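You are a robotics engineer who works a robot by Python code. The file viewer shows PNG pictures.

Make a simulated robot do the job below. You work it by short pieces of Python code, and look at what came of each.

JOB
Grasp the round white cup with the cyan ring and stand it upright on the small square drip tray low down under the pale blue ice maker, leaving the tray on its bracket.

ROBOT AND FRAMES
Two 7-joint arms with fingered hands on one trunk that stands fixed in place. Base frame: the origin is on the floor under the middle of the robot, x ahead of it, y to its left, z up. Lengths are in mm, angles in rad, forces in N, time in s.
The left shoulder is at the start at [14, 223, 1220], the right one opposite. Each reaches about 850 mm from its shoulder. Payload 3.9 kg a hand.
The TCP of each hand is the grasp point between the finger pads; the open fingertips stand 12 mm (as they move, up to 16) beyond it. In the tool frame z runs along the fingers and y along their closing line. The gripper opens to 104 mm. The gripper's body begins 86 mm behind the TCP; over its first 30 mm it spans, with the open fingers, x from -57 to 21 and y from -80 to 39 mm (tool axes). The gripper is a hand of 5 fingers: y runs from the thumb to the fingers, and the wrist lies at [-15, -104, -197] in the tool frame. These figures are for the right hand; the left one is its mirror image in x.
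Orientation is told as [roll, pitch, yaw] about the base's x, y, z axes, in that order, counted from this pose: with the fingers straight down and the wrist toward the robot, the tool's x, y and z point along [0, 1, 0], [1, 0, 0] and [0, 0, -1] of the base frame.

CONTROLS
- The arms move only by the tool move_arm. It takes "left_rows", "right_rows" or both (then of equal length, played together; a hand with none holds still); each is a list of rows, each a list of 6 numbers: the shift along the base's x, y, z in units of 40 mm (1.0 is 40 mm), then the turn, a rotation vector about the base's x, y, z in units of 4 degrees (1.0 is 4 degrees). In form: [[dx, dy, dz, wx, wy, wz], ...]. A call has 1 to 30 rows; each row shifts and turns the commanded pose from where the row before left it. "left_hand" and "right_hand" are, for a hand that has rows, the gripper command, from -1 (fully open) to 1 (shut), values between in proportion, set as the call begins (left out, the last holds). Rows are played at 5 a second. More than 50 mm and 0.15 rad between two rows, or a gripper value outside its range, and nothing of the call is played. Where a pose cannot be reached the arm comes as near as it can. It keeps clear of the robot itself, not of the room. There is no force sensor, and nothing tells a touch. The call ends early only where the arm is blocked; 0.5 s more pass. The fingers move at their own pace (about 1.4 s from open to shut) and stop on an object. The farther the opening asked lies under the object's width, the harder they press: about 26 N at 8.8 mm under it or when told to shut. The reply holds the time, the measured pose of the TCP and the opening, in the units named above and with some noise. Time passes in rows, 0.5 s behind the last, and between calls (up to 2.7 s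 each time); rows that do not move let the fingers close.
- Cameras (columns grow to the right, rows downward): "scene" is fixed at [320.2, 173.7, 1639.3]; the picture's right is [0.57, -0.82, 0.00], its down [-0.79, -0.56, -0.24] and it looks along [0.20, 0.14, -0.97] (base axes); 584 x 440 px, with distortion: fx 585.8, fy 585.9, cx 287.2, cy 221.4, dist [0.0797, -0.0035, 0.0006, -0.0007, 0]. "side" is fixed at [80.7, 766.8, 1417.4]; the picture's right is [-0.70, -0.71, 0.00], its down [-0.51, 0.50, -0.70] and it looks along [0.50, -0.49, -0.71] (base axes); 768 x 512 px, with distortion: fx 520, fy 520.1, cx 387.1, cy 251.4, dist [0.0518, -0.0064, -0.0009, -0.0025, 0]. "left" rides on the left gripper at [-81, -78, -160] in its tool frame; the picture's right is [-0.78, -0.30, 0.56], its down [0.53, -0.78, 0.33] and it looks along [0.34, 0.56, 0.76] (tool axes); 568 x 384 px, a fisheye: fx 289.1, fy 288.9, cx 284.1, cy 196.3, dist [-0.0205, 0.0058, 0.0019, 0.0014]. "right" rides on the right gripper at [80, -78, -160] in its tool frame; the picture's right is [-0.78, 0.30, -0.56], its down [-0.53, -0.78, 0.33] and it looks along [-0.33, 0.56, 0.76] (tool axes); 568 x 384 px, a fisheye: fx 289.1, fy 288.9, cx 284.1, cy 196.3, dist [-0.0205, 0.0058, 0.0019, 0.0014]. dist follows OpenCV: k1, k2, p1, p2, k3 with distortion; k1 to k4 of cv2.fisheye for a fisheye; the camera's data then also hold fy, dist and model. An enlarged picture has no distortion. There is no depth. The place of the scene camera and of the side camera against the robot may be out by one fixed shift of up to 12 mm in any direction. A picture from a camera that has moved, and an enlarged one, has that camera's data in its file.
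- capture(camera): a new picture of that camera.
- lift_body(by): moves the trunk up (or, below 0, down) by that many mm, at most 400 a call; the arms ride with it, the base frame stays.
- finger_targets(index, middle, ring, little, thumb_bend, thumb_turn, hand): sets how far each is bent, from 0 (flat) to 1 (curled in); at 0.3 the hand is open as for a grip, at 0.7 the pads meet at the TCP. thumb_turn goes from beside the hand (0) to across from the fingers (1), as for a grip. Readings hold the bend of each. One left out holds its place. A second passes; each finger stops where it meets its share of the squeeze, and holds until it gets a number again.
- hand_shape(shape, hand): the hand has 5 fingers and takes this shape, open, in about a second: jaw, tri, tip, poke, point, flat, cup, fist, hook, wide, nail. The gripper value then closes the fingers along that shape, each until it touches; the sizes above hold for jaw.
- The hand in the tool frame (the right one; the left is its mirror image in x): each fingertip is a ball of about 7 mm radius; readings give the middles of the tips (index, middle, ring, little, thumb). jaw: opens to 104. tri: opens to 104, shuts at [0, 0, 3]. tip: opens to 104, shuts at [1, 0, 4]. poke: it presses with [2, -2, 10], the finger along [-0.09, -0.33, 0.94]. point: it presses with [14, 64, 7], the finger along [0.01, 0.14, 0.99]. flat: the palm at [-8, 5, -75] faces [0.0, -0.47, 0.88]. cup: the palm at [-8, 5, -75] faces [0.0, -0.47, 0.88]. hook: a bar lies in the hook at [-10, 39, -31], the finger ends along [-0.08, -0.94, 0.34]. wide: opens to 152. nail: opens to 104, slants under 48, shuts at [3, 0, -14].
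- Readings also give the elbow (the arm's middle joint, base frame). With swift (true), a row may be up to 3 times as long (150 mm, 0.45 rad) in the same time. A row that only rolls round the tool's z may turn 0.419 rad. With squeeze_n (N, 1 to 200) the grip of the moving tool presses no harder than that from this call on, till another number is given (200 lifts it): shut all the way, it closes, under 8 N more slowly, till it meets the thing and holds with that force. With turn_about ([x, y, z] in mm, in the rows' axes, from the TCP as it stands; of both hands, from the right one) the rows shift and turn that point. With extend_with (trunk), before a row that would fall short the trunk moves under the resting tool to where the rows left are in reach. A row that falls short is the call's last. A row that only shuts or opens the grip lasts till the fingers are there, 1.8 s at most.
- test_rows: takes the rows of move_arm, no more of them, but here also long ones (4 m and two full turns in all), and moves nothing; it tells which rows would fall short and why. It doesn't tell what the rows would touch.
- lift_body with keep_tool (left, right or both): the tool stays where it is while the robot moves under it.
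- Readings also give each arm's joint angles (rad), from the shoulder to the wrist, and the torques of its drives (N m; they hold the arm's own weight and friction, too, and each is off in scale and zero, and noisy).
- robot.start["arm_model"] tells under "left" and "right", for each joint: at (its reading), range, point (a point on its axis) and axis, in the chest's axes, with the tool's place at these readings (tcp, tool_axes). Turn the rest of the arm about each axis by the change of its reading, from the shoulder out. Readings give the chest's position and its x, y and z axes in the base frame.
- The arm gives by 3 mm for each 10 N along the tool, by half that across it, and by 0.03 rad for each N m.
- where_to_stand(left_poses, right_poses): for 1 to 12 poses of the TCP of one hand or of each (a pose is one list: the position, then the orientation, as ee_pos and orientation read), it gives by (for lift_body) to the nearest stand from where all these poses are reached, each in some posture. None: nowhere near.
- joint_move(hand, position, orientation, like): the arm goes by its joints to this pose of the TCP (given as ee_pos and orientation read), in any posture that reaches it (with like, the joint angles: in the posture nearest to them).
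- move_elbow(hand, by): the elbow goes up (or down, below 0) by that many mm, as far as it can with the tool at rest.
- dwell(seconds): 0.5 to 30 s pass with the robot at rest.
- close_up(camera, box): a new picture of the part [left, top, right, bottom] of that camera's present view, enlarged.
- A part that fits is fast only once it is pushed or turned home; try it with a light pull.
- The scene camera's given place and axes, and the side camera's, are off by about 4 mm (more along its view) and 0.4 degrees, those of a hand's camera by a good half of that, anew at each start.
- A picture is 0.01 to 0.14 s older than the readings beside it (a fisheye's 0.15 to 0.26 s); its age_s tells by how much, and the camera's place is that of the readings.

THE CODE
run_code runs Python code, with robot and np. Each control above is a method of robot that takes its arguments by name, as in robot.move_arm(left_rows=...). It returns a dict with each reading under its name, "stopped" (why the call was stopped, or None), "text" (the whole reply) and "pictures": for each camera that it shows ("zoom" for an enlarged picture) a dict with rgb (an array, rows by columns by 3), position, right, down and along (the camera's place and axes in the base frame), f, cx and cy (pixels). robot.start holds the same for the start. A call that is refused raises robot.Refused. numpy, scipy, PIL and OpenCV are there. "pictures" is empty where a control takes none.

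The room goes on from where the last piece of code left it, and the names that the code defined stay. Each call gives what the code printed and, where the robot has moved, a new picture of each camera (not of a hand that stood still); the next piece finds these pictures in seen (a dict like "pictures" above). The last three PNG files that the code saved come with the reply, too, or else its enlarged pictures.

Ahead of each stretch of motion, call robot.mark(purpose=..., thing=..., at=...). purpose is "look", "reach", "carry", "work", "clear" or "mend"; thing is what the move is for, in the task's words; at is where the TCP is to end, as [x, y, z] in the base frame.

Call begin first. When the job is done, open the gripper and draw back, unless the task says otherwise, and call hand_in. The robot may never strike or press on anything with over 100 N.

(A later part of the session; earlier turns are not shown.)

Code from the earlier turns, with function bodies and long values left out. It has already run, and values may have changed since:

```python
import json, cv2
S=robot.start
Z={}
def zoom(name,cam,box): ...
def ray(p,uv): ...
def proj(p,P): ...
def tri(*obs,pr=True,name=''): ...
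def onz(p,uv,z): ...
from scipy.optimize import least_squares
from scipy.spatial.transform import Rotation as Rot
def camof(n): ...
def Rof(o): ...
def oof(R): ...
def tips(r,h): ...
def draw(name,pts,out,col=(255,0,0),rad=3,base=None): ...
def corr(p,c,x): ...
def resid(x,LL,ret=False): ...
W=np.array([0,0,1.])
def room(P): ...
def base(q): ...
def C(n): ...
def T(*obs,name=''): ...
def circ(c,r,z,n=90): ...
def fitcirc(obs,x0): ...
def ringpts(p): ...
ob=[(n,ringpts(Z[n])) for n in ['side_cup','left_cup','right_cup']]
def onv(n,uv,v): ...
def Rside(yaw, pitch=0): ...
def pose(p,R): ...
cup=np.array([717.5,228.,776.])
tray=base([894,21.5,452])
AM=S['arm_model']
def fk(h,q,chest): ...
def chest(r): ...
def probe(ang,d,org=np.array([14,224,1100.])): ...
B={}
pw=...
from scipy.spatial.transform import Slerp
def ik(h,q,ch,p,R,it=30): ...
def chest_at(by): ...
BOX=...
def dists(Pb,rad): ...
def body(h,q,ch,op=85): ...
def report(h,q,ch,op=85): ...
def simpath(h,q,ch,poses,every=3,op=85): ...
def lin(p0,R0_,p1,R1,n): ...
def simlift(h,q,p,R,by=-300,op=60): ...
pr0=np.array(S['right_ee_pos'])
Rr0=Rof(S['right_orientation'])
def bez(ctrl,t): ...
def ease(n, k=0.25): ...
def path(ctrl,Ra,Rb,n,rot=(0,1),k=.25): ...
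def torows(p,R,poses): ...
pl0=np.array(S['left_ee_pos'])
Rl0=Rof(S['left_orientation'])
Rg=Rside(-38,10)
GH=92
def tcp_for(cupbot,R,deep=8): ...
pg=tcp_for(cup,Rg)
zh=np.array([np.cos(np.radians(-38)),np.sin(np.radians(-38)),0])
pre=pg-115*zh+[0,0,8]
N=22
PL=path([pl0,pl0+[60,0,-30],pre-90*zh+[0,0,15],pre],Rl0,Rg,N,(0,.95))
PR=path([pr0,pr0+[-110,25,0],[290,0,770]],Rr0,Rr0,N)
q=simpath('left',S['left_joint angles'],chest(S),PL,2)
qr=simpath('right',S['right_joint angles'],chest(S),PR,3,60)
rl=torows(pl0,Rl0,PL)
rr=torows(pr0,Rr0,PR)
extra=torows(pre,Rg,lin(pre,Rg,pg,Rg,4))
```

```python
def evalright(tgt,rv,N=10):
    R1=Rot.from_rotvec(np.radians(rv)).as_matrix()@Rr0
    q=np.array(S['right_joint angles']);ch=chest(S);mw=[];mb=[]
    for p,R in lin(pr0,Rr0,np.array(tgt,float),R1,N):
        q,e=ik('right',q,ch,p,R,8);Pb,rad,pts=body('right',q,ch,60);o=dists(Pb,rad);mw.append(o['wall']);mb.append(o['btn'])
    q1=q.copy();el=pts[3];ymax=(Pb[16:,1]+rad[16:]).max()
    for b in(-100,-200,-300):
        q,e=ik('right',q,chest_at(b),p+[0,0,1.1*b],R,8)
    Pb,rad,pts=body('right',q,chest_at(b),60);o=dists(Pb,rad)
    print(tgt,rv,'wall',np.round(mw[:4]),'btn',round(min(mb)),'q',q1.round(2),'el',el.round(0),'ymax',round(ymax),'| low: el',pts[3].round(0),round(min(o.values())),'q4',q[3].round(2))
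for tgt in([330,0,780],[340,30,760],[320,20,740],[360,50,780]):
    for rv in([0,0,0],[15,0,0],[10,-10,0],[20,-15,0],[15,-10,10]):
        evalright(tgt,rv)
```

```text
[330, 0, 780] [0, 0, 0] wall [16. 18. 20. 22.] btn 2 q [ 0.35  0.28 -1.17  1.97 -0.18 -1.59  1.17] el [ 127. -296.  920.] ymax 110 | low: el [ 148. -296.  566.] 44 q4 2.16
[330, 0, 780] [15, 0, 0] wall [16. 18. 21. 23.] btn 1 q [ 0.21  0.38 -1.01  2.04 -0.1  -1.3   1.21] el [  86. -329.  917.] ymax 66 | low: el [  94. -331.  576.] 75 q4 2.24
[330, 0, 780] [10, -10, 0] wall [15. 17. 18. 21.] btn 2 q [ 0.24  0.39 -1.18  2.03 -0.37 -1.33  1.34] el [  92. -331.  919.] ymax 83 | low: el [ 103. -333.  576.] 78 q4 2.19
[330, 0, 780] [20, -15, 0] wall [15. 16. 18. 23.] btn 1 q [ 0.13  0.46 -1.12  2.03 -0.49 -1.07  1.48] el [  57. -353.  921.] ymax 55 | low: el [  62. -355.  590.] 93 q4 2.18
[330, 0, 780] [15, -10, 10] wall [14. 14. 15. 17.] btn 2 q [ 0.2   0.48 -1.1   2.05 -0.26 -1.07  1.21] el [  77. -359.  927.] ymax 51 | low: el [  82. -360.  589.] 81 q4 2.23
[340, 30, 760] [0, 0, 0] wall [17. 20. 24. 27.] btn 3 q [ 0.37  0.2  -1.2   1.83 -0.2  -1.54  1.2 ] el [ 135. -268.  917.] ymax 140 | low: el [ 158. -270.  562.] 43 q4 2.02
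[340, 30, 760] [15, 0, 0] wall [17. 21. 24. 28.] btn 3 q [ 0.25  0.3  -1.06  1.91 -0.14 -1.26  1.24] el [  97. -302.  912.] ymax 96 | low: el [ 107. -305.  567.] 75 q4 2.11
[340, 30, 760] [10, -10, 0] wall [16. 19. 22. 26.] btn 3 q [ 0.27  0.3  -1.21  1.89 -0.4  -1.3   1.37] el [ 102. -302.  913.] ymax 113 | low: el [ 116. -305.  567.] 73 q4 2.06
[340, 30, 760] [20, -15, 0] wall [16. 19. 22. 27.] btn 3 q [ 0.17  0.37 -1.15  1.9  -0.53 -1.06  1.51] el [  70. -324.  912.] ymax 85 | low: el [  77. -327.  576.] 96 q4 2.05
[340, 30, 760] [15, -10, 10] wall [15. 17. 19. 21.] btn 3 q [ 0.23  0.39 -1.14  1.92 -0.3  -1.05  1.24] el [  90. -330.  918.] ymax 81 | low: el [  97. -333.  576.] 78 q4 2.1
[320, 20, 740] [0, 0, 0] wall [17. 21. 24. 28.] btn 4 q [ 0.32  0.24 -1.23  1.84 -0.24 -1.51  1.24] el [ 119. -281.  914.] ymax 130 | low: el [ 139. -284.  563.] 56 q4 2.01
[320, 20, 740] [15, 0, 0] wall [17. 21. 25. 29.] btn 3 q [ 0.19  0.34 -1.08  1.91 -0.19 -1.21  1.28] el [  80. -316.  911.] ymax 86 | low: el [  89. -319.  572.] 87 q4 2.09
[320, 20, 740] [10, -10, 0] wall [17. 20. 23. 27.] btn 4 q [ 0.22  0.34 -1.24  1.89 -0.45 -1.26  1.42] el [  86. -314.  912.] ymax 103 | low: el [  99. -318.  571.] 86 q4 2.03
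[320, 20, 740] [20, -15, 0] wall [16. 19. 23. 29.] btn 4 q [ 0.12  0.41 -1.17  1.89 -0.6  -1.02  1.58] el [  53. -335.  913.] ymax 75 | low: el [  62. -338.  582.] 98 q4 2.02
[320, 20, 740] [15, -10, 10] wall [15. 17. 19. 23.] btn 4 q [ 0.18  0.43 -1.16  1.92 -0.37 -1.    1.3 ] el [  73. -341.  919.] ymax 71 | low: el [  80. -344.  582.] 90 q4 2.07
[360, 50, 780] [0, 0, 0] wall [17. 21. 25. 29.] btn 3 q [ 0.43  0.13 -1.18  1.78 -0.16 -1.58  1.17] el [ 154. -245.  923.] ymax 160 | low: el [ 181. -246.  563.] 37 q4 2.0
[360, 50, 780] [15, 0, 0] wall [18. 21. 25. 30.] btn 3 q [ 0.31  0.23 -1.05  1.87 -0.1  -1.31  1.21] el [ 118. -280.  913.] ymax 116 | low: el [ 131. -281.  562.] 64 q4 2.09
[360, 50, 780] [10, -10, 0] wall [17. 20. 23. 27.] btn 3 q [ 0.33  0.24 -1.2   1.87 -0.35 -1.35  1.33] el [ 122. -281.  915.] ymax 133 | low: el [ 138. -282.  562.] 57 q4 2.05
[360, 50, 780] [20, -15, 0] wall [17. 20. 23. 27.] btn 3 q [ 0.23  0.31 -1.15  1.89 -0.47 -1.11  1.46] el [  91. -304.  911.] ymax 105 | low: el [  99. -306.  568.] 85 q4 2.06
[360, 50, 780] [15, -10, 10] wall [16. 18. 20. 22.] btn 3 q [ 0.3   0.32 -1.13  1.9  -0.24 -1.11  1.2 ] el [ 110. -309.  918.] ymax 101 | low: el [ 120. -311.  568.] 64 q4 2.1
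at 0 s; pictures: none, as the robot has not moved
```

```python
N=18
Rr1=Rot.from_rotvec(np.radians([20,-12,0])).as_matrix()@Rr0
PL=path([pl0,pl0+[60,0,-30],pre-90*zh+[0,0,15],pre],Rl0,Rg,N,(0,.97))
PR=path([pr0,pr0+[-22,62,-18],[370,60,860],[325,20,750]],Rr0,Rr1,N)
qr=simpath('right',S['right_joint angles'],chest(S),PR,1,60);simlift('right',qr,*PR[-1])
ql=np.array(S['left_joint angles']);qr=np.array(S['right_joint angles']);dm=[]
for (a,A),(b,B_) in zip(PL,PR):
    ql,_=ik('left',ql,chest(S),a,A);qr,_=ik('right',qr,chest(S),b,B_)
    P1,r1,_=body('left',ql,chest(S));P2,r2,_=body('right',qr,chest(S),60)
    dm.append((np.linalg.norm(P1[:,None]-P2[None],axis=2)-r1[:,None]-r2[None]).min())
print(np.round(dm))
rl=torows(pl0,Rl0,PL);rr=torows(pr0,Rr0,PR)
print(robot.test_rows(left_rows=rl,right_rows=rr)['text'])
```

```text
0 [433.  44. 988.] err 0.000 q [ 0.81 -0.02 -0.9   1.89  0.11 -1.99  0.94] elbow [ 256. -199.  998.] btn:4 urn2:8
1 [429.  52. 984.] err 0.000 q [ 0.79 -0.03 -0.91  1.89  0.09 -1.98  0.96] elbow [ 253. -196.  995.] btn:10 urn2:11
2 [423.  61. 976.] err 0.000 q [ 0.77 -0.04 -0.94  1.89  0.07 -1.95  0.98] elbow [ 247. -194.  989.] urn2:17 btn:19
3 [415.  68. 962.] err 0.000 q [ 0.73 -0.03 -0.97  1.91  0.04 -1.92  1.01] elbow [ 237. -196.  979.] btn:30 urn2:31
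4 [407.  71. 945.] err 0.000 q [ 0.68 -0.01 -1.    1.93  0.   -1.87  1.05] elbow [ 225. -202.  968.] wall:36 btn:38
5 [399.  71. 928.] err 0.000 q [ 0.63  0.02 -1.03  1.95 -0.03 -1.82  1.08] elbow [ 212. -212.  957.] wall:38 btn:44
6 [391.  69. 910.] err 0.000 q [ 0.58  0.06 -1.05  1.97 -0.06 -1.76  1.11] elbow [ 198. -224.  947.] wall:39 btn:48
7 [383.  66. 893.] err 0.000 q [ 0.53  0.1  -1.08  1.99 -0.1  -1.7   1.14] elbow [ 184. -237.  939.] wall:40 btn:51
8 [376.  62. 875.] err 0.000 q [ 0.48  0.14 -1.1   2.01 -0.13 -1.63  1.18] elbow [ 170. -250.  932.] wall:41 btn:56
9 [369.  57. 858.] err 0.000 q [ 0.44  0.18 -1.12  2.02 -0.17 -1.56  1.21] elbow [ 156. -264.  926.] wall:46 btn:60
10 [362.  52. 841.] err 0.000 q [ 0.39  0.23 -1.13  2.02 -0.21 -1.49  1.25] elbow [ 142. -278.  922.] wall:54 btn:67
11 [355.  46. 824.] err 0.000 q [ 0.35  0.27 -1.15  2.02 -0.25 -1.41  1.3 ] elbow [ 128. -292.  919.] wall:64 btn:75
12 [348.  40. 807.] err 0.000 q [ 0.31  0.31 -1.16  2.01 -0.29 -1.33  1.34] elbow [ 114. -304.  917.] wall:73 btn:82
13 [341.  35. 790.] err 0.000 q [ 0.27  0.35 -1.17  1.99 -0.34 -1.26  1.39] elbow [ 101. -316.  917.] wall:81 btn:91
14 [335.  29. 774.] err 0.000 q [ 0.23  0.38 -1.18  1.97 -0.39 -1.18  1.45] elbow [  89. -326.  917.] wall:90 btn:102
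15 [330.  25. 763.] err 0.000 q [ 0.21  0.4  -1.19  1.95 -0.43 -1.13  1.49] elbow [  81. -332.  917.] wall:95 btn:111
16 [327.  22. 754.] err 0.000 q [ 0.19  0.41 -1.19  1.94 -0.46 -1.09  1.52] elbow [  75. -336.  917.] wall:98 btn:118
17 [325.  20. 750.] err 0.000 q [ 0.18  0.42 -1.19  1.93 -0.48 -1.07  1.54] elbow [  72. -339.  918.] wall:100 btn:122
  by -100.0 err 0.000 q [ 0.19  0.43 -1.18  1.99 -0.56 -1.09  1.53] elbow [  75. -340.  802.] wall:97 cab:134
  by -200.0 err 0.000 q [ 0.2   0.43 -1.18  2.03 -0.66 -1.09  1.52] elbow [  78. -341.  690.] wall:95 cab:110
  by -300.0 err 0.000 q [ 0.21  0.43 -1.19  2.07 -0.76 -1.09  1.53] elbow [  80. -342.  581.] wall:93 cab:100
[177. 172. 166. 164. 169. 178. 191. 205. 208. 197. 184. 169. 152. 133.
 118. 108. 103. 102.]
max step mm 22.4 rad 0.113
max step mm 19.2 rad 0.028
every row is in reach
left fingertips at the last pose, as now bent (base frame): [[672.0, 336.0, 883.0], [671.0, 338.0, 866.0], [666.0, 343.0, 850.0], [647.0, 354.0, 838.0], [598.0, 245.0, 877.0]]
right fingertips at the last pose, as now bent (base frame): [[382.0, 23.0, 762.0], [384.0, 8.0, 755.0], [384.0, -10.0, 753.0], [378.0, -30.0, 765.0], [268.0, 21.0, 737.0]]
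at 0 s; pictures: scene, side
```

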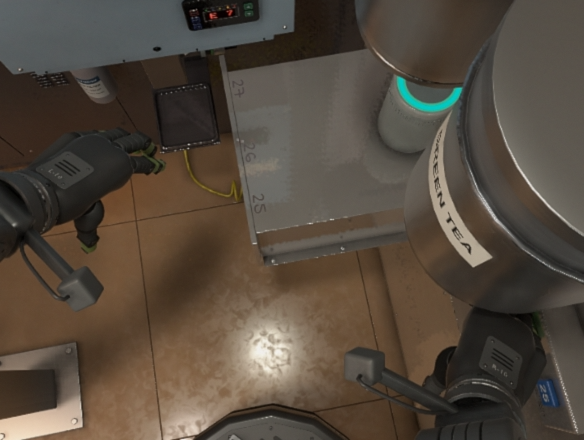

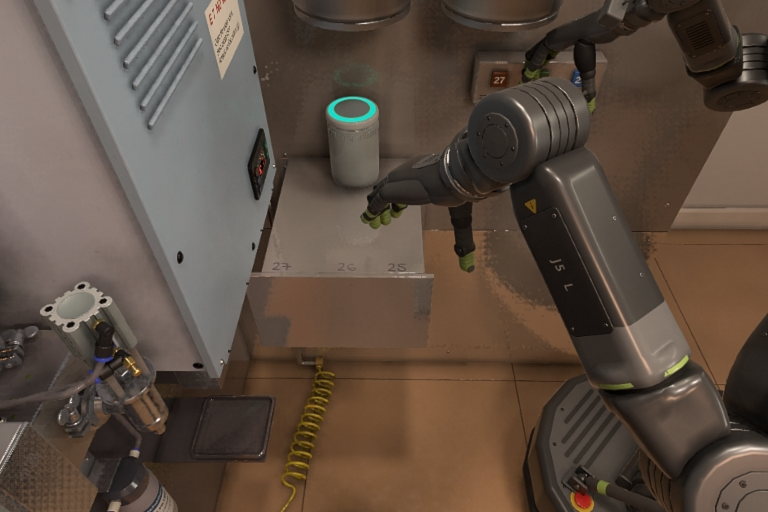

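```python
def show(r):
    print('stopped',r['stopped'],'t',r['time'])
    for k in('left_ee_pos','left_orientation','left_finger_gap','left_bend','left_fingertips','left_joint angles','left_joint torques','left_elbow','right_ee_pos','right_joint angles','right_elbow','chest position','chest axes','trunk travel left (down, up)'):
        if k in r: print(' ',k,r[k])
robot.mark(purpose='reach',thing='round white cup with the cyan ring',at=[float(a) for a in pg])
r=robot.hand_shape(shape='wide',hand='left');print(r['left_finger_gap'],r['left_fingertips'])
r=robot.move_arm(left_rows=rl,right_rows=rr);show(r);r1=r
print(pre,oof(Rg))
```

```text
150.0 [[-5.7, 82.0, -12.9], [10.4, 81.4, -12.2], [27.3, 79.1, -12.4], [44.9, 73.2, -32.9], [-0.5, -82.7, -14.4]]
stopped None t 5.5
  left_ee_pos [632.7, 292.9, 877.2]
  left_orientation [-1.393, -0.001, 0.907]
  left_finger_gap 151.7
  left_bend [0.14, 0.16, 0.13, 0.0, 0.0, 1.0]
  left_fingertips [[-4.8, 81.9, -14.6], [10.6, 82.7, -13.0], [27.9, 83.7, -17.3], [46.2, 78.1, -39.3], [0.1, -83.2, -14.9]]
  left_joint angles [0.272, 0.164, 0.129, 1.311, 0.948, -0.236, 0.628]
  left_joint torques [10.88, 3.06, 0.89, 7.7, 0.06, 0.65, 0.03]
  left_elbow [116.9, 277.8, 909.1]
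  right_ee_pos [325.7, 19.2, 752.2]
  right_joint angles [0.307, 0.457, -1.337, 1.93, -0.45, -1.131, 1.665]
  right_elbow [106.5, -349.4, 931.1]
  chest position [-26.2, 0.2, 1218.5]
  chest axes [[0.9999, 0.0, -0.0136], [0.0, 1.0, -0.0005], [0.0136, 0.0005, 0.9999]]
  trunk travel left (down, up) [-334.0, 58.0]
[633.18284936 293.87577786 876.        ] [-1.39626340e+00  2.22044605e-16  9.07571211e-01]
at 6 s; pictures: scene, right, left, side
```

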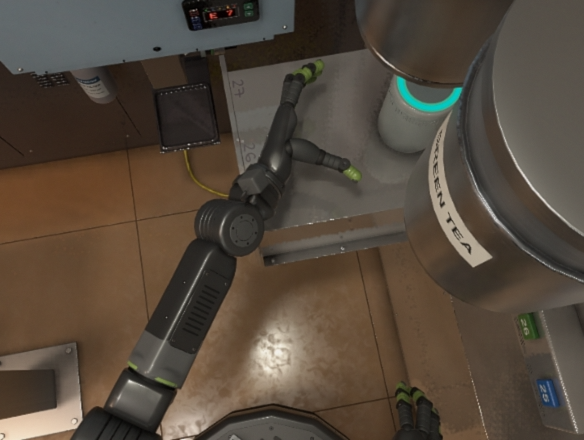

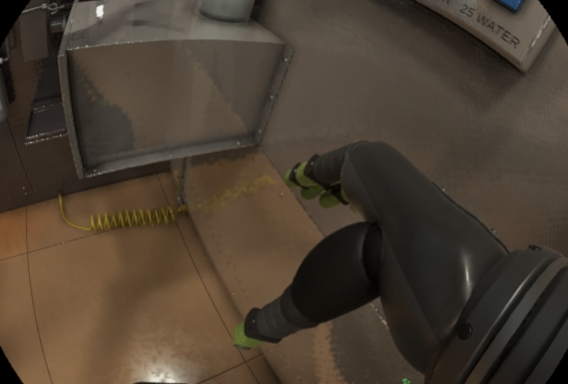

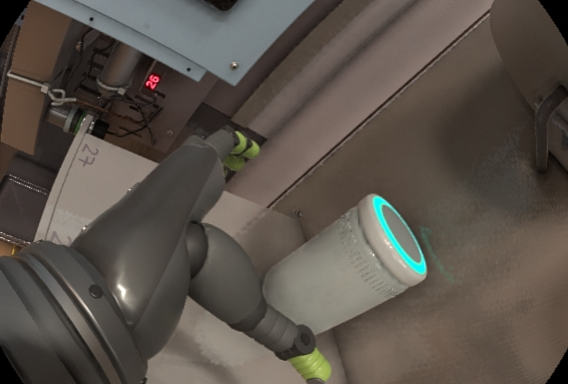

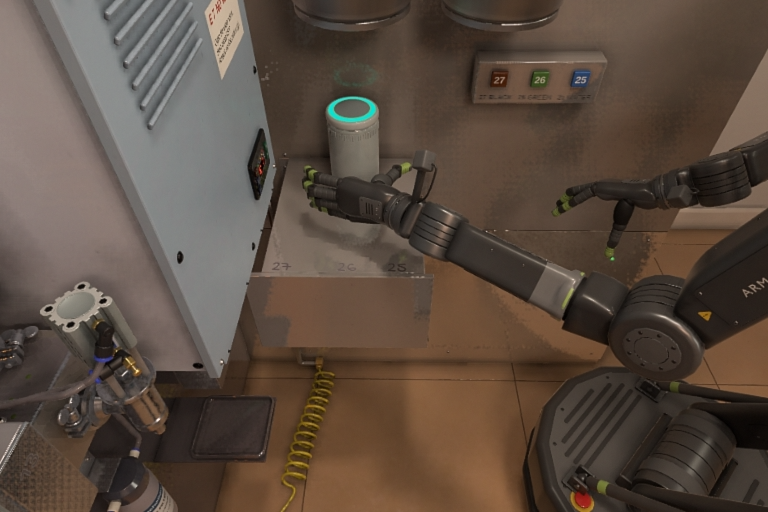

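```python
Z['left_1']=seen['left'];Z['right_1']=seen['right']
zoom('left_cup2','left',[250,170,450,360])
zoom('left_spout','left',[440,20,568,200])
x,e=fitcirc(ob+[('left_cup2',ringpts(Z['left_cup2']))],[716,228,925,42]);print(x,e)
x,e=fitcirc([ob[1],ob[2],('left_cup2',ringpts(Z['left_cup2']))],[716,228,925,42]);print(x,e)
draw(C('left_cup2'),np.vstack([circ(cup,42.6,924.5),circ(cup,46.5,900),circ(cup,46.5,790),circ(cup,42,776.5),tips(r1,'left')]),'/workdir/c0.png',rad=1)
for v in(-400,-370,-345,-310): print(onv('left_1',(543,170),v))
zoom('side_hand','side',[290,85,470,270])
```

```text
left_cup2 {'position': array([472.5, 320.1, 986.6]), 'right': array([ 0.3595, -0.6553,  0.6644]), 'down': array([-0.2929, -0.7553, -0.5865]), 'along': array([ 0.886 ,  0.0162, -0.4633]), 'f': 639.1, 'cx': 85.5, 'cy': 78.8, 'age_s': 0.25, 'rgb': (568, 568, 3)}
left_spout {'position': array([472.5, 320.1, 986.6]), 'right': array([ 0.3595, -0.6553,  0.6644]), 'down': array([-0.2929, -0.7553, -0.5865]), 'along': array([ 0.886 ,  0.0162, -0.4633]), 'f': 262.4, 'cx': 5.0, 'cy': 562.6, 'age_s': 0.25, 'rgb': (568, 568, 3)}
[719.44022726 227.29949769 923.2093593   42.80312822] 0.7349195027790565
[720.44920821 227.45879613 922.89874073  42.95086283] 0.5867673070861402
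[ 650.57970469 -400.         1077.67394406]
[ 641.19326227 -370.         1068.45149409]
[ 633.37122692 -345.         1060.76611912]
[ 622.42037743 -310.         1050.00659416]
side_hand {'position': array([  80.7,  766.8, 1417.4]), 'right': array([-0.6996, -0.7146,  0.    ]), 'down': array([-0.5107,  0.5   , -0.6995]), 'along': array([ 0.4998, -0.4893, -0.7147]), 'f': 1447.4, 'cx': 403.3, 'cy': 460.1, 'age_s': 0.123, 'rgb': (512, 768, 3)}
at 6 s; pictures: z_left_spout.png, c0.png, z_side_hand.png
```

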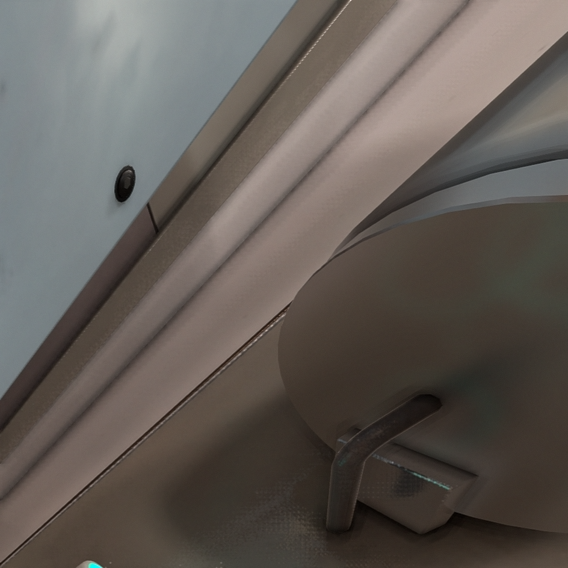

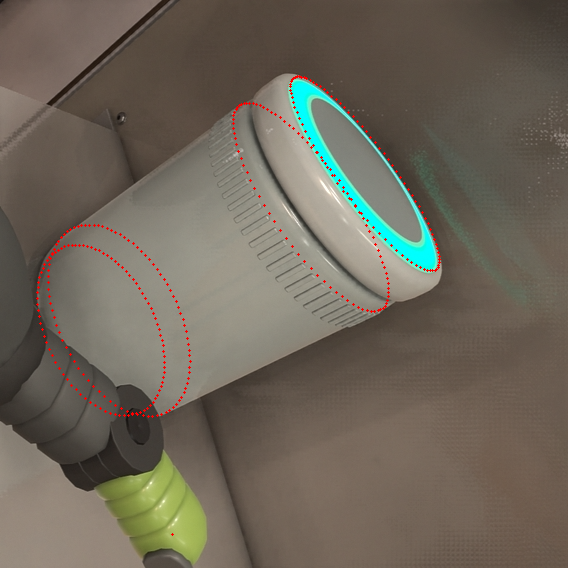

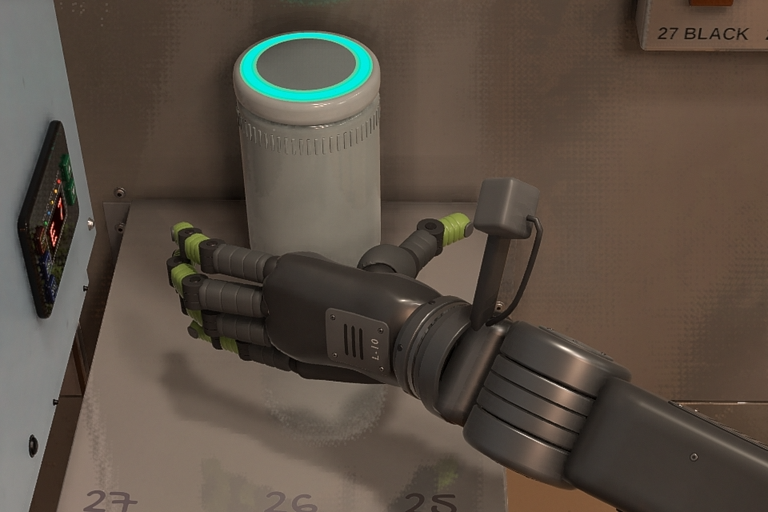

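```python
zoom('scene_hand','scene',[230,40,390,220])
cup=np.array([718.5,227.5,776.]);pg=tcp_for(cup,Rg,8)
pm=np.array(r1['left_ee_pos'])
c_rel=cup+(pm-pg)
draw(C('scene_hand'),np.vstack([circ(c_rel,46.5,pm[2]+5),tips(r1,'left'),pm]),'/workdir/c0.png',rad=2)
ex=torows(pre,Rg,path([pre,pg],Rg,Rg,8,k=.3))
print(robot.test_rows(left_rows=ex)['text'])
```

```text
scene_hand {'position': array([ 320.2,  173.7, 1639.3]), 'right': array([ 0.5743, -0.8186,  0.    ]), 'down': array([-0.7949, -0.5577, -0.239 ]), 'along': array([ 0.1957,  0.1373, -0.971 ]), 'f': 1451.1, 'cx': 235.6, 'cy': 446.1, 'age_s': 0.104, 'rgb': (443, 584, 3)}
max step mm 18.6 rad 0.0
every row is in reach
left fingertips at the last pose, as now bent (base frame): [[765.0, 294.0, 877.0], [764.0, 296.0, 860.0], [759.0, 301.0, 844.0], [737.0, 311.0, 830.0], [662.0, 165.0, 872.0]]
at 6 s; pictures: scene, side, z_scene_hand.png, c0.png
```

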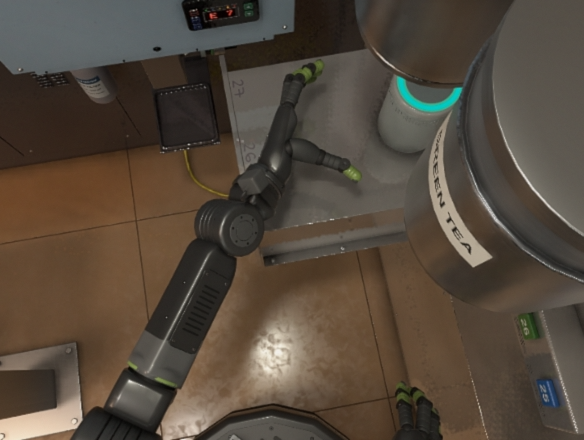

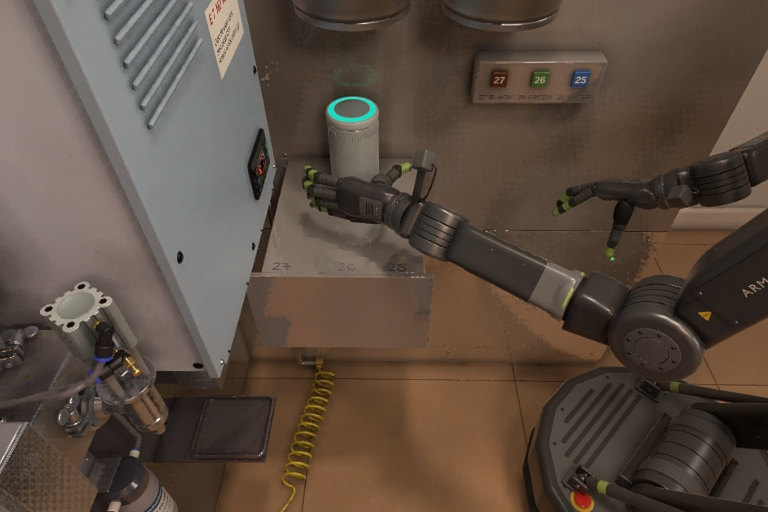

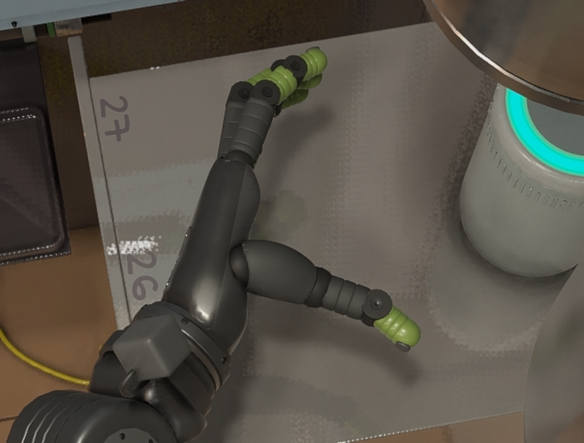

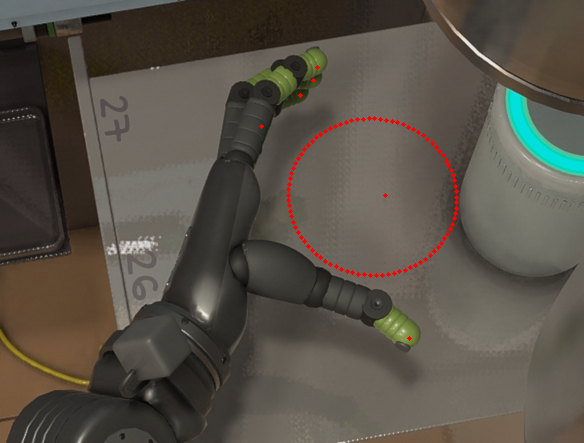

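```python
pg=tcp_for(cup,Rg,10)-2*Rg[:,1]
rows=torows(pre,Rg,path([pre,pre+60*zh-[0,0,6]-2*Rg[:,1],pg],Rg,Rg,9,k=.35))
r=robot.move_arm(left_rows=rows);show(r);print(pg)
if r['stopped'] is None and np.linalg.norm(np.array(r['left_ee_pos'])-pg)<5:
    r=robot.move_arm(left_rows=[[0]*6],left_hand=1);show(r)
r2=r
```

```text
max step mm 17.5 rad 0.0
stopped None t 7.8
  left_ee_pos [726.0, 219.7, 870.5]
  left_orientation [-1.393, 0.001, 0.907]
  left_finger_gap 151.7
  left_bend [0.14, 0.16, 0.13, 0.0, 0.0, 1.0]
  left_fingertips [[-4.8, 81.9, -14.6], [10.6, 82.7, -13.0], [27.9, 83.7, -17.3], [46.2, 78.1, -39.3], [0.1, -83.2, -14.9]]
  left_joint angles [0.604, 0.136, -0.175, 0.831, 1.047, 0.037, 0.63]
  left_joint torques [15.06, 0.84, 1.27, 7.42, -0.2, 0.68, -0.12]
  left_elbow [210.6, 264.5, 959.7]
  right_ee_pos [326.2, 19.5, 752.3]
  right_joint angles [0.309, 0.456, -1.337, 1.93, -0.45, -1.131, 1.665]
  right_elbow [106.5, -349.4, 931.1]
  chest position [-24.6, 0.9, 1219.1]
  chest axes [[0.9999, 0.0, -0.0142], [0.0, 1.0, -0.0003], [0.0142, 0.0003, 0.9999]]
  trunk travel left (down, up) [-334.0, 58.0]
[725.14878459 219.76736374 868.        ]
stopped None t 10.8
  left_ee_pos [725.8, 220.2, 870.9]
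  left_orientation [-1.393, -0.007, 0.909]
  left_finger_gap 87.9
  left_bend [0.34, 0.38, 0.37, 0.38, 0.36, 0.98]
  left_fingertips [[-6.4, 53.3, 3.7], [10.9, 47.9, 3.1], [27.5, 49.5, -0.2], [43.1, 47.9, -14.4], [0.5, -50.4, 3.8]]
  left_joint angles [0.602, 0.138, -0.18, 0.833, 1.047, 0.042, 0.634]
  left_joint torques [15.51, 1.14, -0.12, 7.09, 0.13, 0.48, 0.18]
  left_elbow [209.3, 265.3, 960.8]
  right_ee_pos [325.6, 18.8, 750.7]
  right_joint angles [0.309, 0.456, -1.337, 1.93, -0.45, -1.131, 1.665]
  right_elbow [106.5, -349.4, 931.1]
  chest position [-24.6, 1.0, 1219.1]
  chest axes [[0.9999, 0.0001, -0.0142], [-0.0001, 1.0, -0.0004], [0.0142, 0.0004, 0.9999]]
  trunk travel left (down, up) [-334.0, 58.0]
at 11 s; pictures: scene, left, side
```

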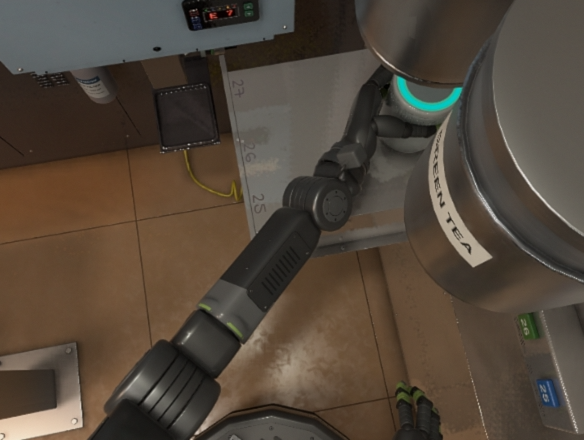

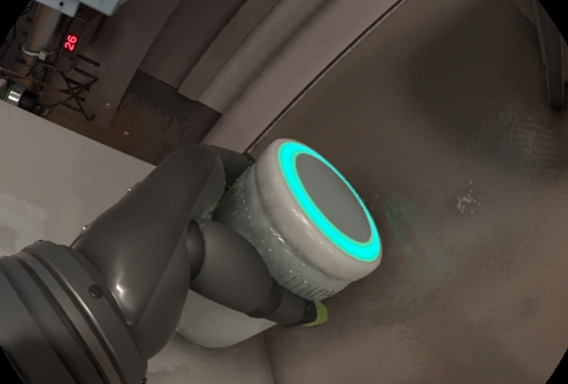

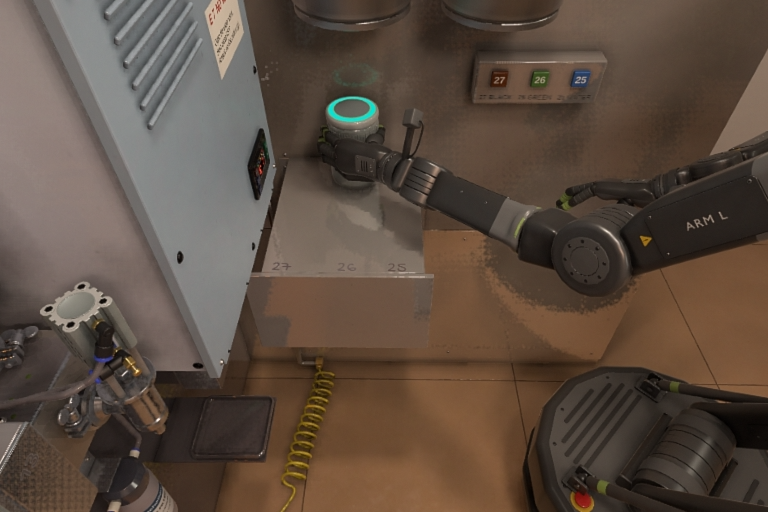

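```python
zoom('left_g','left',[170,120,400,360])
zoom('side_g','side',[295,80,415,200])
zoom('scene_g','scene',[360,50,480,170])
a=ringpts(Z['side_cup']);b=ringpts(Z['side_g'])
print(cv2.fitEllipse(a.astype(np.float32)),cv2.fitEllipse(b.astype(np.float32)))
x,e=fitcirc([('side_g',b),('left_g',ringpts(Z['left_g']))],[716,228,925,42]);print(x,e)
Eg=cv2.fitEllipse(ringpts(Z['left_g']).astype(np.float32));print(Eg)
```

```text
left_g {'position': array([563.2, 246.3, 977.7]), 'right': array([ 0.3576, -0.6567,  0.664 ]), 'down': array([-0.2905, -0.754 , -0.5892]), 'along': array([ 0.8875,  0.0179, -0.4604]), 'f': 582.3, 'cx': 281.3, 'cy': 167.6, 'age_s': 0.225, 'rgb': (568, 568, 3)}
side_g {'position': array([  80.7,  766.8, 1417.4]), 'right': array([-0.6996, -0.7146,  0.    ]), 'down': array([-0.5107,  0.5   , -0.6995]), 'along': array([ 0.4998, -0.4893, -0.7147]), 'f': 2235.1, 'cx': 521.1, 'cy': 732.1, 'age_s': 0.065, 'rgb': (512, 768, 3)}
scene_g {'position': array([ 320.2,  173.7, 1639.3]), 'right': array([ 0.5743, -0.8186,  0.    ]), 'down': array([-0.7949, -0.5577, -0.239 ]), 'along': array([ 0.1957,  0.1373, -0.971 ]), 'f': 2177.2, 'cx': -197.8, 'cy': 632.4, 'age_s': 0.112, 'rgb': (443, 584, 3)}
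((370.73321533203125, 124.69175720214844), (106.80664825439453, 204.38909912109375), 88.09457397460938) ((370.24176025390625, 124.10323333740234), (106.34278106689453, 204.3677520751953), 87.83660888671875)
[720.82839281 226.05341521 920.88209833  42.85785809] 2.20714538884513
((376.4676208496094, 181.00440979003906), (108.08374786376953, 310.8495788574219), 140.375)
at 11 s; pictures: z_left_g.png, z_side_g.png, z_scene_g.png
```

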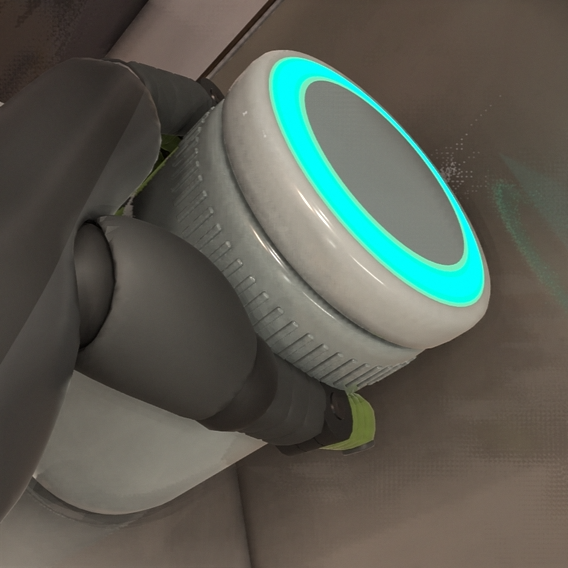

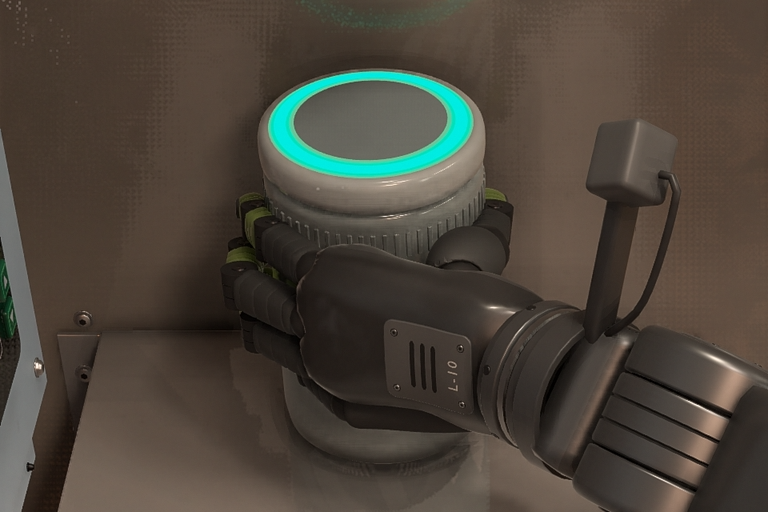

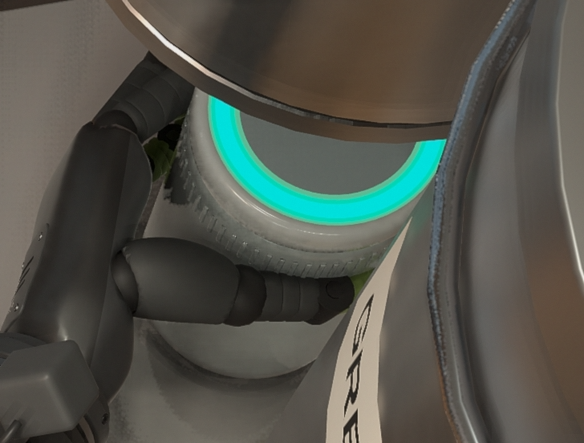

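```python
zoom('side_filter','side',[80,420,220,512]);zoom('scene_filter','scene',[50,50,150,120])
pm=np.array(r2['left_ee_pos']);Rm=Rof(r2['left_orientation'])
cupg=np.array([718.8,227.9,776.]);off=Rm.T@(cupg-pm);print('cup bottom in tool',off,'up',Rm.T@W)
Rt=Rside(5,10)
pout=base([660,30,898])
PC=path([pg,pg+[-3,3,42],base([650,-230,905]),base([630,-100,900]),pout],Rg,Rt,18,(.15,1))
q=simpath('left',r2['left_joint angles'],chest(r2),PC,2,60)
q=simlift('left',q,pout,Rt)
ptray=tray-Rt@off;print(ptray)
p2=pout-[0,0,330]
q=simpath('left',q,chest_at(-300),lin(p2,Rt,ptray+[0,0,22],Rt,8)+[(ptray,Rt)],2,60)
print('right');simlift('right',np.array(r2['right_joint angles']),np.array(r2['right_ee_pos']),Rof(r2['right_orientation']))
rc=torows(pg,Rg,PC);print(robot.test_rows(left_rows=rc)['text'])
```

```text
side_filter {'position': array([  80.7,  766.8, 1417.4]), 'right': array([-0.6996, -0.7146,  0.    ]), 'down': array([-0.5107,  0.5   , -0.6995]), 'along': array([ 0.4998, -0.4893, -0.7147]), 'f': 2916.7, 'cx': 1683.2, 'cy': -925.1, 'age_s': 0.065, 'rgb': (512, 768, 3)}
scene_filter {'position': array([ 320.2,  173.7, 1639.3]), 'right': array([ 0.5743, -0.8186,  0.    ]), 'down': array([-0.7949, -0.5577, -0.239 ]), 'along': array([ 0.1957,  0.1373, -0.971 ]), 'f': 3496.1, 'cx': 1393.7, 'cy': 1025.6, 'age_s': 0.112, 'rgb': (443, 584, 3)}
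cup bottom in tool [95.22746404  1.10836728  6.69340088] up [-0.98421171  0.00699994 -0.17685674]
1 [716. 227. 884.] err 0.000 q [ 0.55  0.06  0.04  0.96  0.97 -0.1   0.53] elbow [198. 244. 948.] wall:44 shelf:56
3 [683. 252. 897.] err 0.000 q [ 0.43 -0.    0.23  1.19  0.82 -0.27  0.54] elbow [167. 226. 928.] shelf:69 wall:85
5 [640. 285. 902.] err 0.000 q [ 0.33 -0.12  0.4   1.41  0.62 -0.34  0.61] elbow [134. 189. 915.] ice:71 shelf:73
7 [598. 320. 902.] err 0.000 q [ 0.25 -0.21  0.51  1.57  0.53 -0.36  0.63] elbow [107. 163. 910.] ice:64 shelf:74
9 [558. 356. 902.] err 0.000 q [ 0.19 -0.27  0.6   1.68  0.48 -0.35  0.65] elbow [ 87. 145. 909.] ice:71 shelf:73
11 [519. 394. 900.] err 0.000 q [ 0.15 -0.32  0.69  1.77  0.46 -0.34  0.67] elbow [ 74. 132. 909.] ice:75 panel:82
13 [483. 435. 899.] err 0.000 q [ 0.14 -0.34  0.78  1.82  0.43 -0.32  0.69] elbow [ 69. 125. 910.] ice:76 panel:96
15 [457. 471. 898.] err 0.000 q [ 0.15 -0.35  0.87  1.84  0.42 -0.3   0.71] elbow [ 72. 124. 911.] ice:74 shelf:121
17 [445. 488. 898.] err 0.000 q [ 0.17 -0.35  0.91  1.84  0.41 -0.3   0.72] elbow [ 75. 126. 911.] ice:72 filler:118
  by -100.0 err 0.000 q [ 0.18 -0.36  0.89  1.92  0.45 -0.31  0.75] elbow [ 76. 125. 797.] shelf:58 ice:118
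  by -200.0 err 0.000 q [ 0.18 -0.36  0.88  2.    0.5  -0.32  0.79] elbow [ 77. 125. 684.] shelf:57 chute:164
  by -300.0 err 0.000 q [ 0.18 -0.35  0.87  2.06  0.56 -0.31  0.83] elbow [ 74. 126. 575.] shelf:58 brk:152
[626.95378837 647.11881686 546.94304175]
1 [491. 528. 568.] err 0.000 q [ 0.35 -0.24  0.92  1.92  0.5  -0.36  0.83] elbow [126. 162. 563.] shelf:54 brk:108
3 [536. 568. 568.] err 0.000 q [ 0.49 -0.12  0.93  1.74  0.47 -0.36  0.83] elbow [172. 202. 562.] shelf:50 brk:74
5 [582. 607. 569.] err 0.000 q [ 0.61  0.01  0.93  1.53  0.45 -0.33  0.82] elbow [212. 245. 571.] shelf:46 chute:58
7 [627. 647. 569.] err 0.000 q [ 0.73  0.16  0.89  1.27  0.47 -0.25  0.81] elbow [247. 292. 591.] chute:46 shelf:60
8 [627. 647. 547.] err 0.000 q [ 0.7   0.2   0.83  1.19  0.53 -0.16  0.81] elbow [237. 302. 589.] brk:46 shelf:63
right
  by -100.0 err 0.000 q [ 0.33  0.47 -1.33  1.99 -0.54 -1.16  1.65] elbow [ 112. -352.  813.] wall:69 cab:133
  by -200.0 err 0.000 q [ 0.34  0.47 -1.33  2.04 -0.63 -1.18  1.64] elbow [ 117. -353.  697.] wall:65 cab:109
  by -300.0 err 0.000 q [ 0.35  0.48 -1.34  2.08 -0.73 -1.19  1.64] elbow [ 120. -354.  584.] wall:62 cab:67
max step mm 27.2 rad 0.06
every row is in reach
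left fingertips at the last pose, as now bent (base frame): [[446.0, 540.0, 904.0], [443.0, 534.0, 888.0], [436.0, 536.0, 873.0], [419.0, 533.0, 860.0], [454.0, 437.0, 899.0]]
at 11 s; pictures: scene, side, z_side_filter.png, z_scene_filter.png
```

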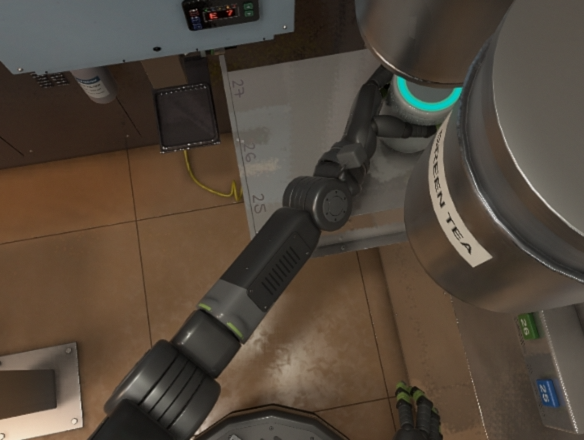

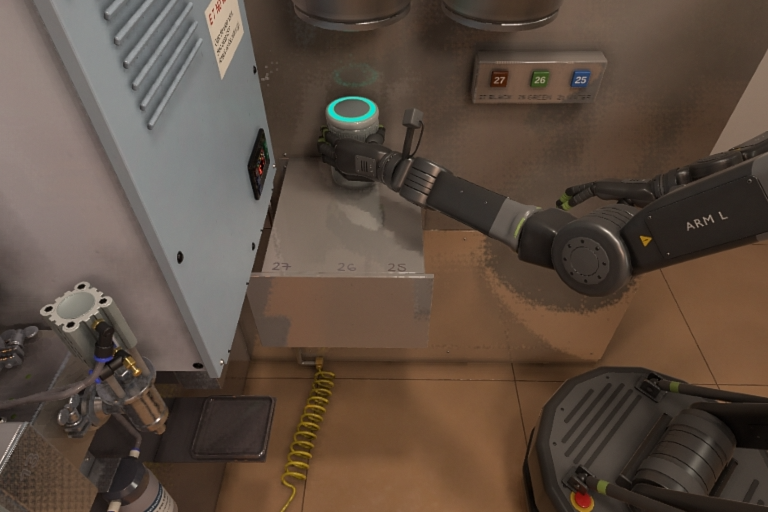

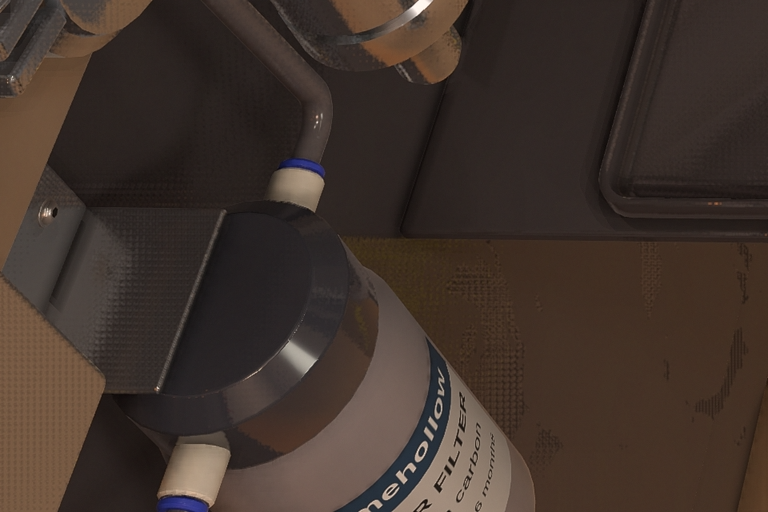

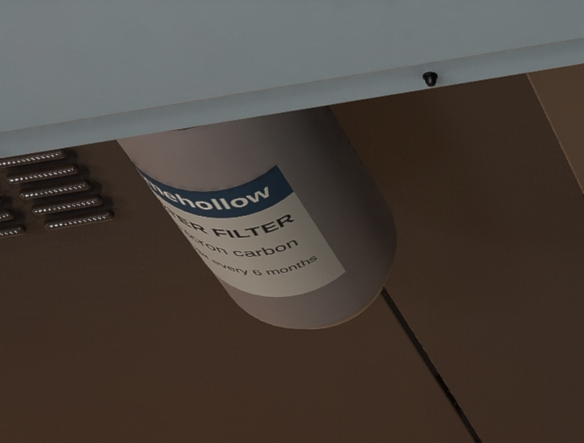

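```python
T(('scene_filter',(277,165)),('side_filter',(429,339)),name='filter label corner')
T(('scene_filter',(259,194)),('side_filter',(438,379)),name='w')
BOX['filter']=([905,205,500],[1030,300,800])
Ro=Rside(-14,10);Rt=Rside(-3,10)
pout=base([668,28,898])
PC=path([pg,pg+[-3,3,42],base([655,-230,905]),base([650,-100,900]),pout],Rg,Ro,18,(.3,1))
q=simpath('left',r2['left_joint angles'],chest(r2),PC,2,60)
q=simlift('left',q,pout,Ro)
ptray=tray-Rt@off;print(ptray)
p2=pout-[0,0,330]
q=simpath('left',q,chest_at(-300),lin(p2,Ro,ptray+[0,0,22],Rt,8)+[(ptray,Rt)],2,60)
rc=torows(pg,Rg,PC);print(robot.test_rows(left_rows=rc)['text'])
print([room(p+R@off).round(0) for p,R in PC])
```

```text
filter label corner [558.8 794.  568.6] res [0.2, 0.2]
    room [956.6 166.3 568.6]
w [549.8 797.3 561.3] res [0.9, 0.9]
    room [952.5 175.  561.3]
1 [717. 227. 884.] err 0.000 q [ 0.55  0.07  0.03  0.95  0.97 -0.1   0.53] elbow [198. 245. 948.] wall:44 shelf:56
3 [685. 254. 897.] err 0.000 q [ 0.44  0.02  0.21  1.17  0.85 -0.26  0.54] elbow [168. 234. 930.] shelf:68 wall:86
5 [644. 289. 902.] err 0.000 q [ 0.32  0.07  0.26  1.34  0.87 -0.36  0.58] elbow [133. 249. 914.] ice:62 shelf:73
7 [605. 326. 902.] err 0.000 q [ 0.22  0.04  0.35  1.49  0.8  -0.39  0.63] elbow [ 99. 241. 903.] ice:52 panel:67
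9 [566. 363. 902.] err 0.000 q [ 0.13  0.02  0.44  1.61  0.77 -0.41  0.67] elbow [ 70. 238. 896.] ice:54 panel:65
11 [529. 402. 901.] err 0.000 q [ 0.05  0.02  0.52  1.69  0.78 -0.41  0.69] elbow [ 44. 238. 893.] ice:55 panel:66
13 [493. 442. 899.] err 0.000 q [-0.02  0.03  0.59  1.74  0.8  -0.4   0.71] elbow [ 21. 242. 892.] ice:54 panel:74
15 [465. 476. 898.] err 0.000 q [-0.06  0.04  0.65  1.76  0.82 -0.39  0.73] elbow [  5. 248. 893.] ice:52 panel:101
17 [453. 492. 898.] err 0.000 q [-0.08  0.05  0.68  1.76  0.83 -0.38  0.74] elbow [ -1. 251. 893.] ice:51 filler:105
  by -100.0 err 0.000 q [-0.08  0.05  0.68  1.84  0.88 -0.36  0.76] elbow [ -4. 255. 786.] shelf:72 ice:105
  by -200.0 err 0.000 q [-0.09  0.07  0.68  1.9   0.96 -0.32  0.77] elbow [ -8. 260. 684.] shelf:71 chute:141
  by -300.0 err 0.000 q [-0.11  0.1   0.67  1.96  1.05 -0.25  0.78] elbow [-15. 270. 589.] shelf:72 brk:133
[626.82339323 645.72896215 546.94304175]
1 [496. 531. 568.] err 0.000 q [ 0.09  0.12  0.73  1.83  0.93 -0.33  0.81] elbow [ 47. 277. 569.] shelf:66 brk:93
3 [540. 569. 568.] err 0.000 q [ 0.27  0.17  0.75  1.67  0.84 -0.35  0.82] elbow [104. 294. 565.] shelf:59 brk:69
5 [583. 607. 569.] err 0.000 q [ 0.44  0.24  0.74  1.47  0.78 -0.32  0.81] elbow [157. 315. 572.] shelf:53 chute:54
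7 [627. 646. 569.] err 0.000 q [ 0.6   0.33  0.71  1.23  0.76 -0.25  0.78] elbow [206. 342. 592.] chute:47 shelf:60
8 [627. 646. 547.] err 0.000 q [ 0.56  0.38  0.62  1.15  0.88 -0.15  0.76] elbow [195. 356. 594.] brk:46 shelf:65
max step mm 27.0 rad 0.041
every row is in reach
left fingertips at the last pose, as now bent (base frame): [[470.0, 541.0, 905.0], [466.0, 537.0, 888.0], [460.0, 540.0, 873.0], [443.0, 543.0, 860.0], [444.0, 441.0, 899.0]]
[array([ 668., -345.,  780.]), array([ 667., -336.,  789.]), array([ 666., -319.,  797.]), array([ 664., -295.,  802.]), array([ 662., -268.,  805.]), array([ 660., -241.,  807.]), array([ 658., -214.,  807.]), array([ 657., -187.,  807.]), array([ 656., -160.,  807.]), array([ 655., -134.,  807.]), array([ 655., -107.,  806.]), array([656., -80., 806.]), array([656., -53., 805.]), array([658., -26., 804.]), array([660.,  -1., 804.]), array([662.,  17., 803.]), array([663.,  30., 803.]), array([664.,  37., 803.])]
at 11 s; pictures: scene, side
```

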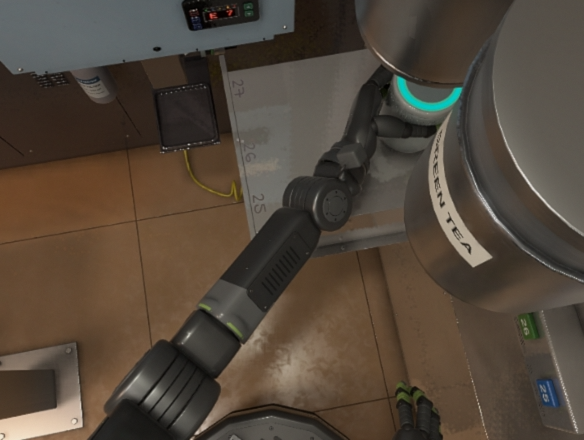

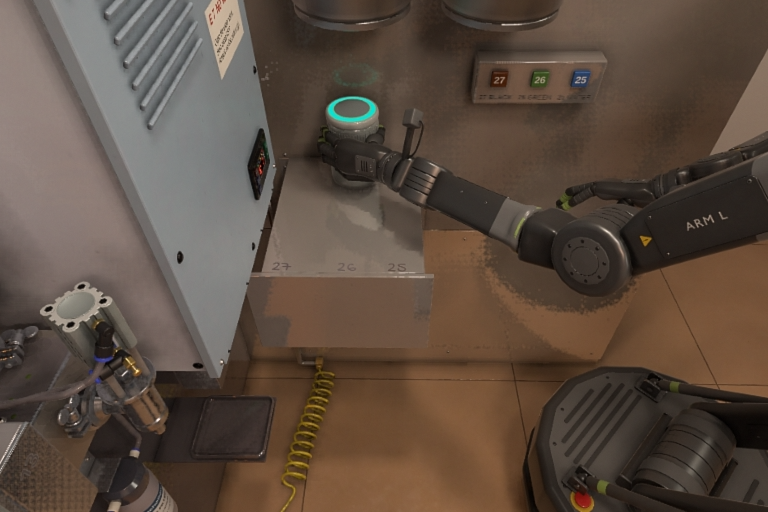

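```python
robot.mark(purpose='carry',thing='round white cup with the cyan ring, to the drip tray',at=[float(a) for a in ptray])
def ell(name):
    p=robot.close_up(camera='left',box=[170,120,400,360])['pictures']['zoom'];Z[name]=p
    return cv2.fitEllipse(ringpts(p).astype(np.float32))
plift=pg-12*zh+[0,0,26]
rows=torows(pg,Rg,path([pg,pg+[0,0,20],plift],Rg,Rg,4,k=.4))
r=robot.move_arm(left_rows=rows);show(r);r3=r
E=ell('left_l');print(Eg,E)
if r['stopped'] is None and np.linalg.norm(np.array(E[0])-Eg[0])<8:
    PC=path([plift,base([657,-240,903]),base([650,-100,900]),pout],Rg,Ro,17,(.25,1))
    r=robot.move_arm(left_rows=torows(plift,Rg,PC));show(r);r4=r
    print(ell('left_o'))
```

```text
max step mm 10.3 rad 0.0
stopped None t 12.2
  left_ee_pos [717.1, 226.3, 895.3]
  left_orientation [-1.393, 0.0, 0.908]
  left_finger_gap 87.8
  left_bend [0.34, 0.39, 0.38, 0.39, 0.36, 0.98]
  left_fingertips [[-5.2, 53.2, 3.8], [11.6, 48.0, 3.8], [27.5, 50.2, 0.1], [43.1, 47.9, -14.4], [0.5, -50.4, 3.8]]
  left_joint angles [0.546, 0.002, 0.154, 1.007, 0.843, -0.175, 0.529]
  left_joint torques [17.57, 1.44, -0.97, 8.86, 0.48, 1.12, 0.12]
  left_elbow [195.7, 223.5, 944.9]
  right_ee_pos [325.8, 18.8, 750.6]
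  right_joint angles [0.309, 0.456, -1.337, 1.932, -0.45, -1.131, 1.665]
  right_elbow [106.5, -349.4, 931.1]
  chest position [-24.2, 0.9, 1219.1]
  chest axes [[0.9999, 0.0, -0.0146], [0.0, 1.0, -0.0003], [0.0146, 0.0003, 0.9999]]
  trunk travel left (down, up) [-334.0, 58.0]
((376.4676208496094, 181.00440979003906), (108.08374786376953, 310.8495788574219), 140.375) ((378.51885986328125, 190.05908203125), (106.70873260498047, 312.12762451171875), 141.2061767578125)
at 12 s; pictures: scene, left, side, 278_zoom.png
```

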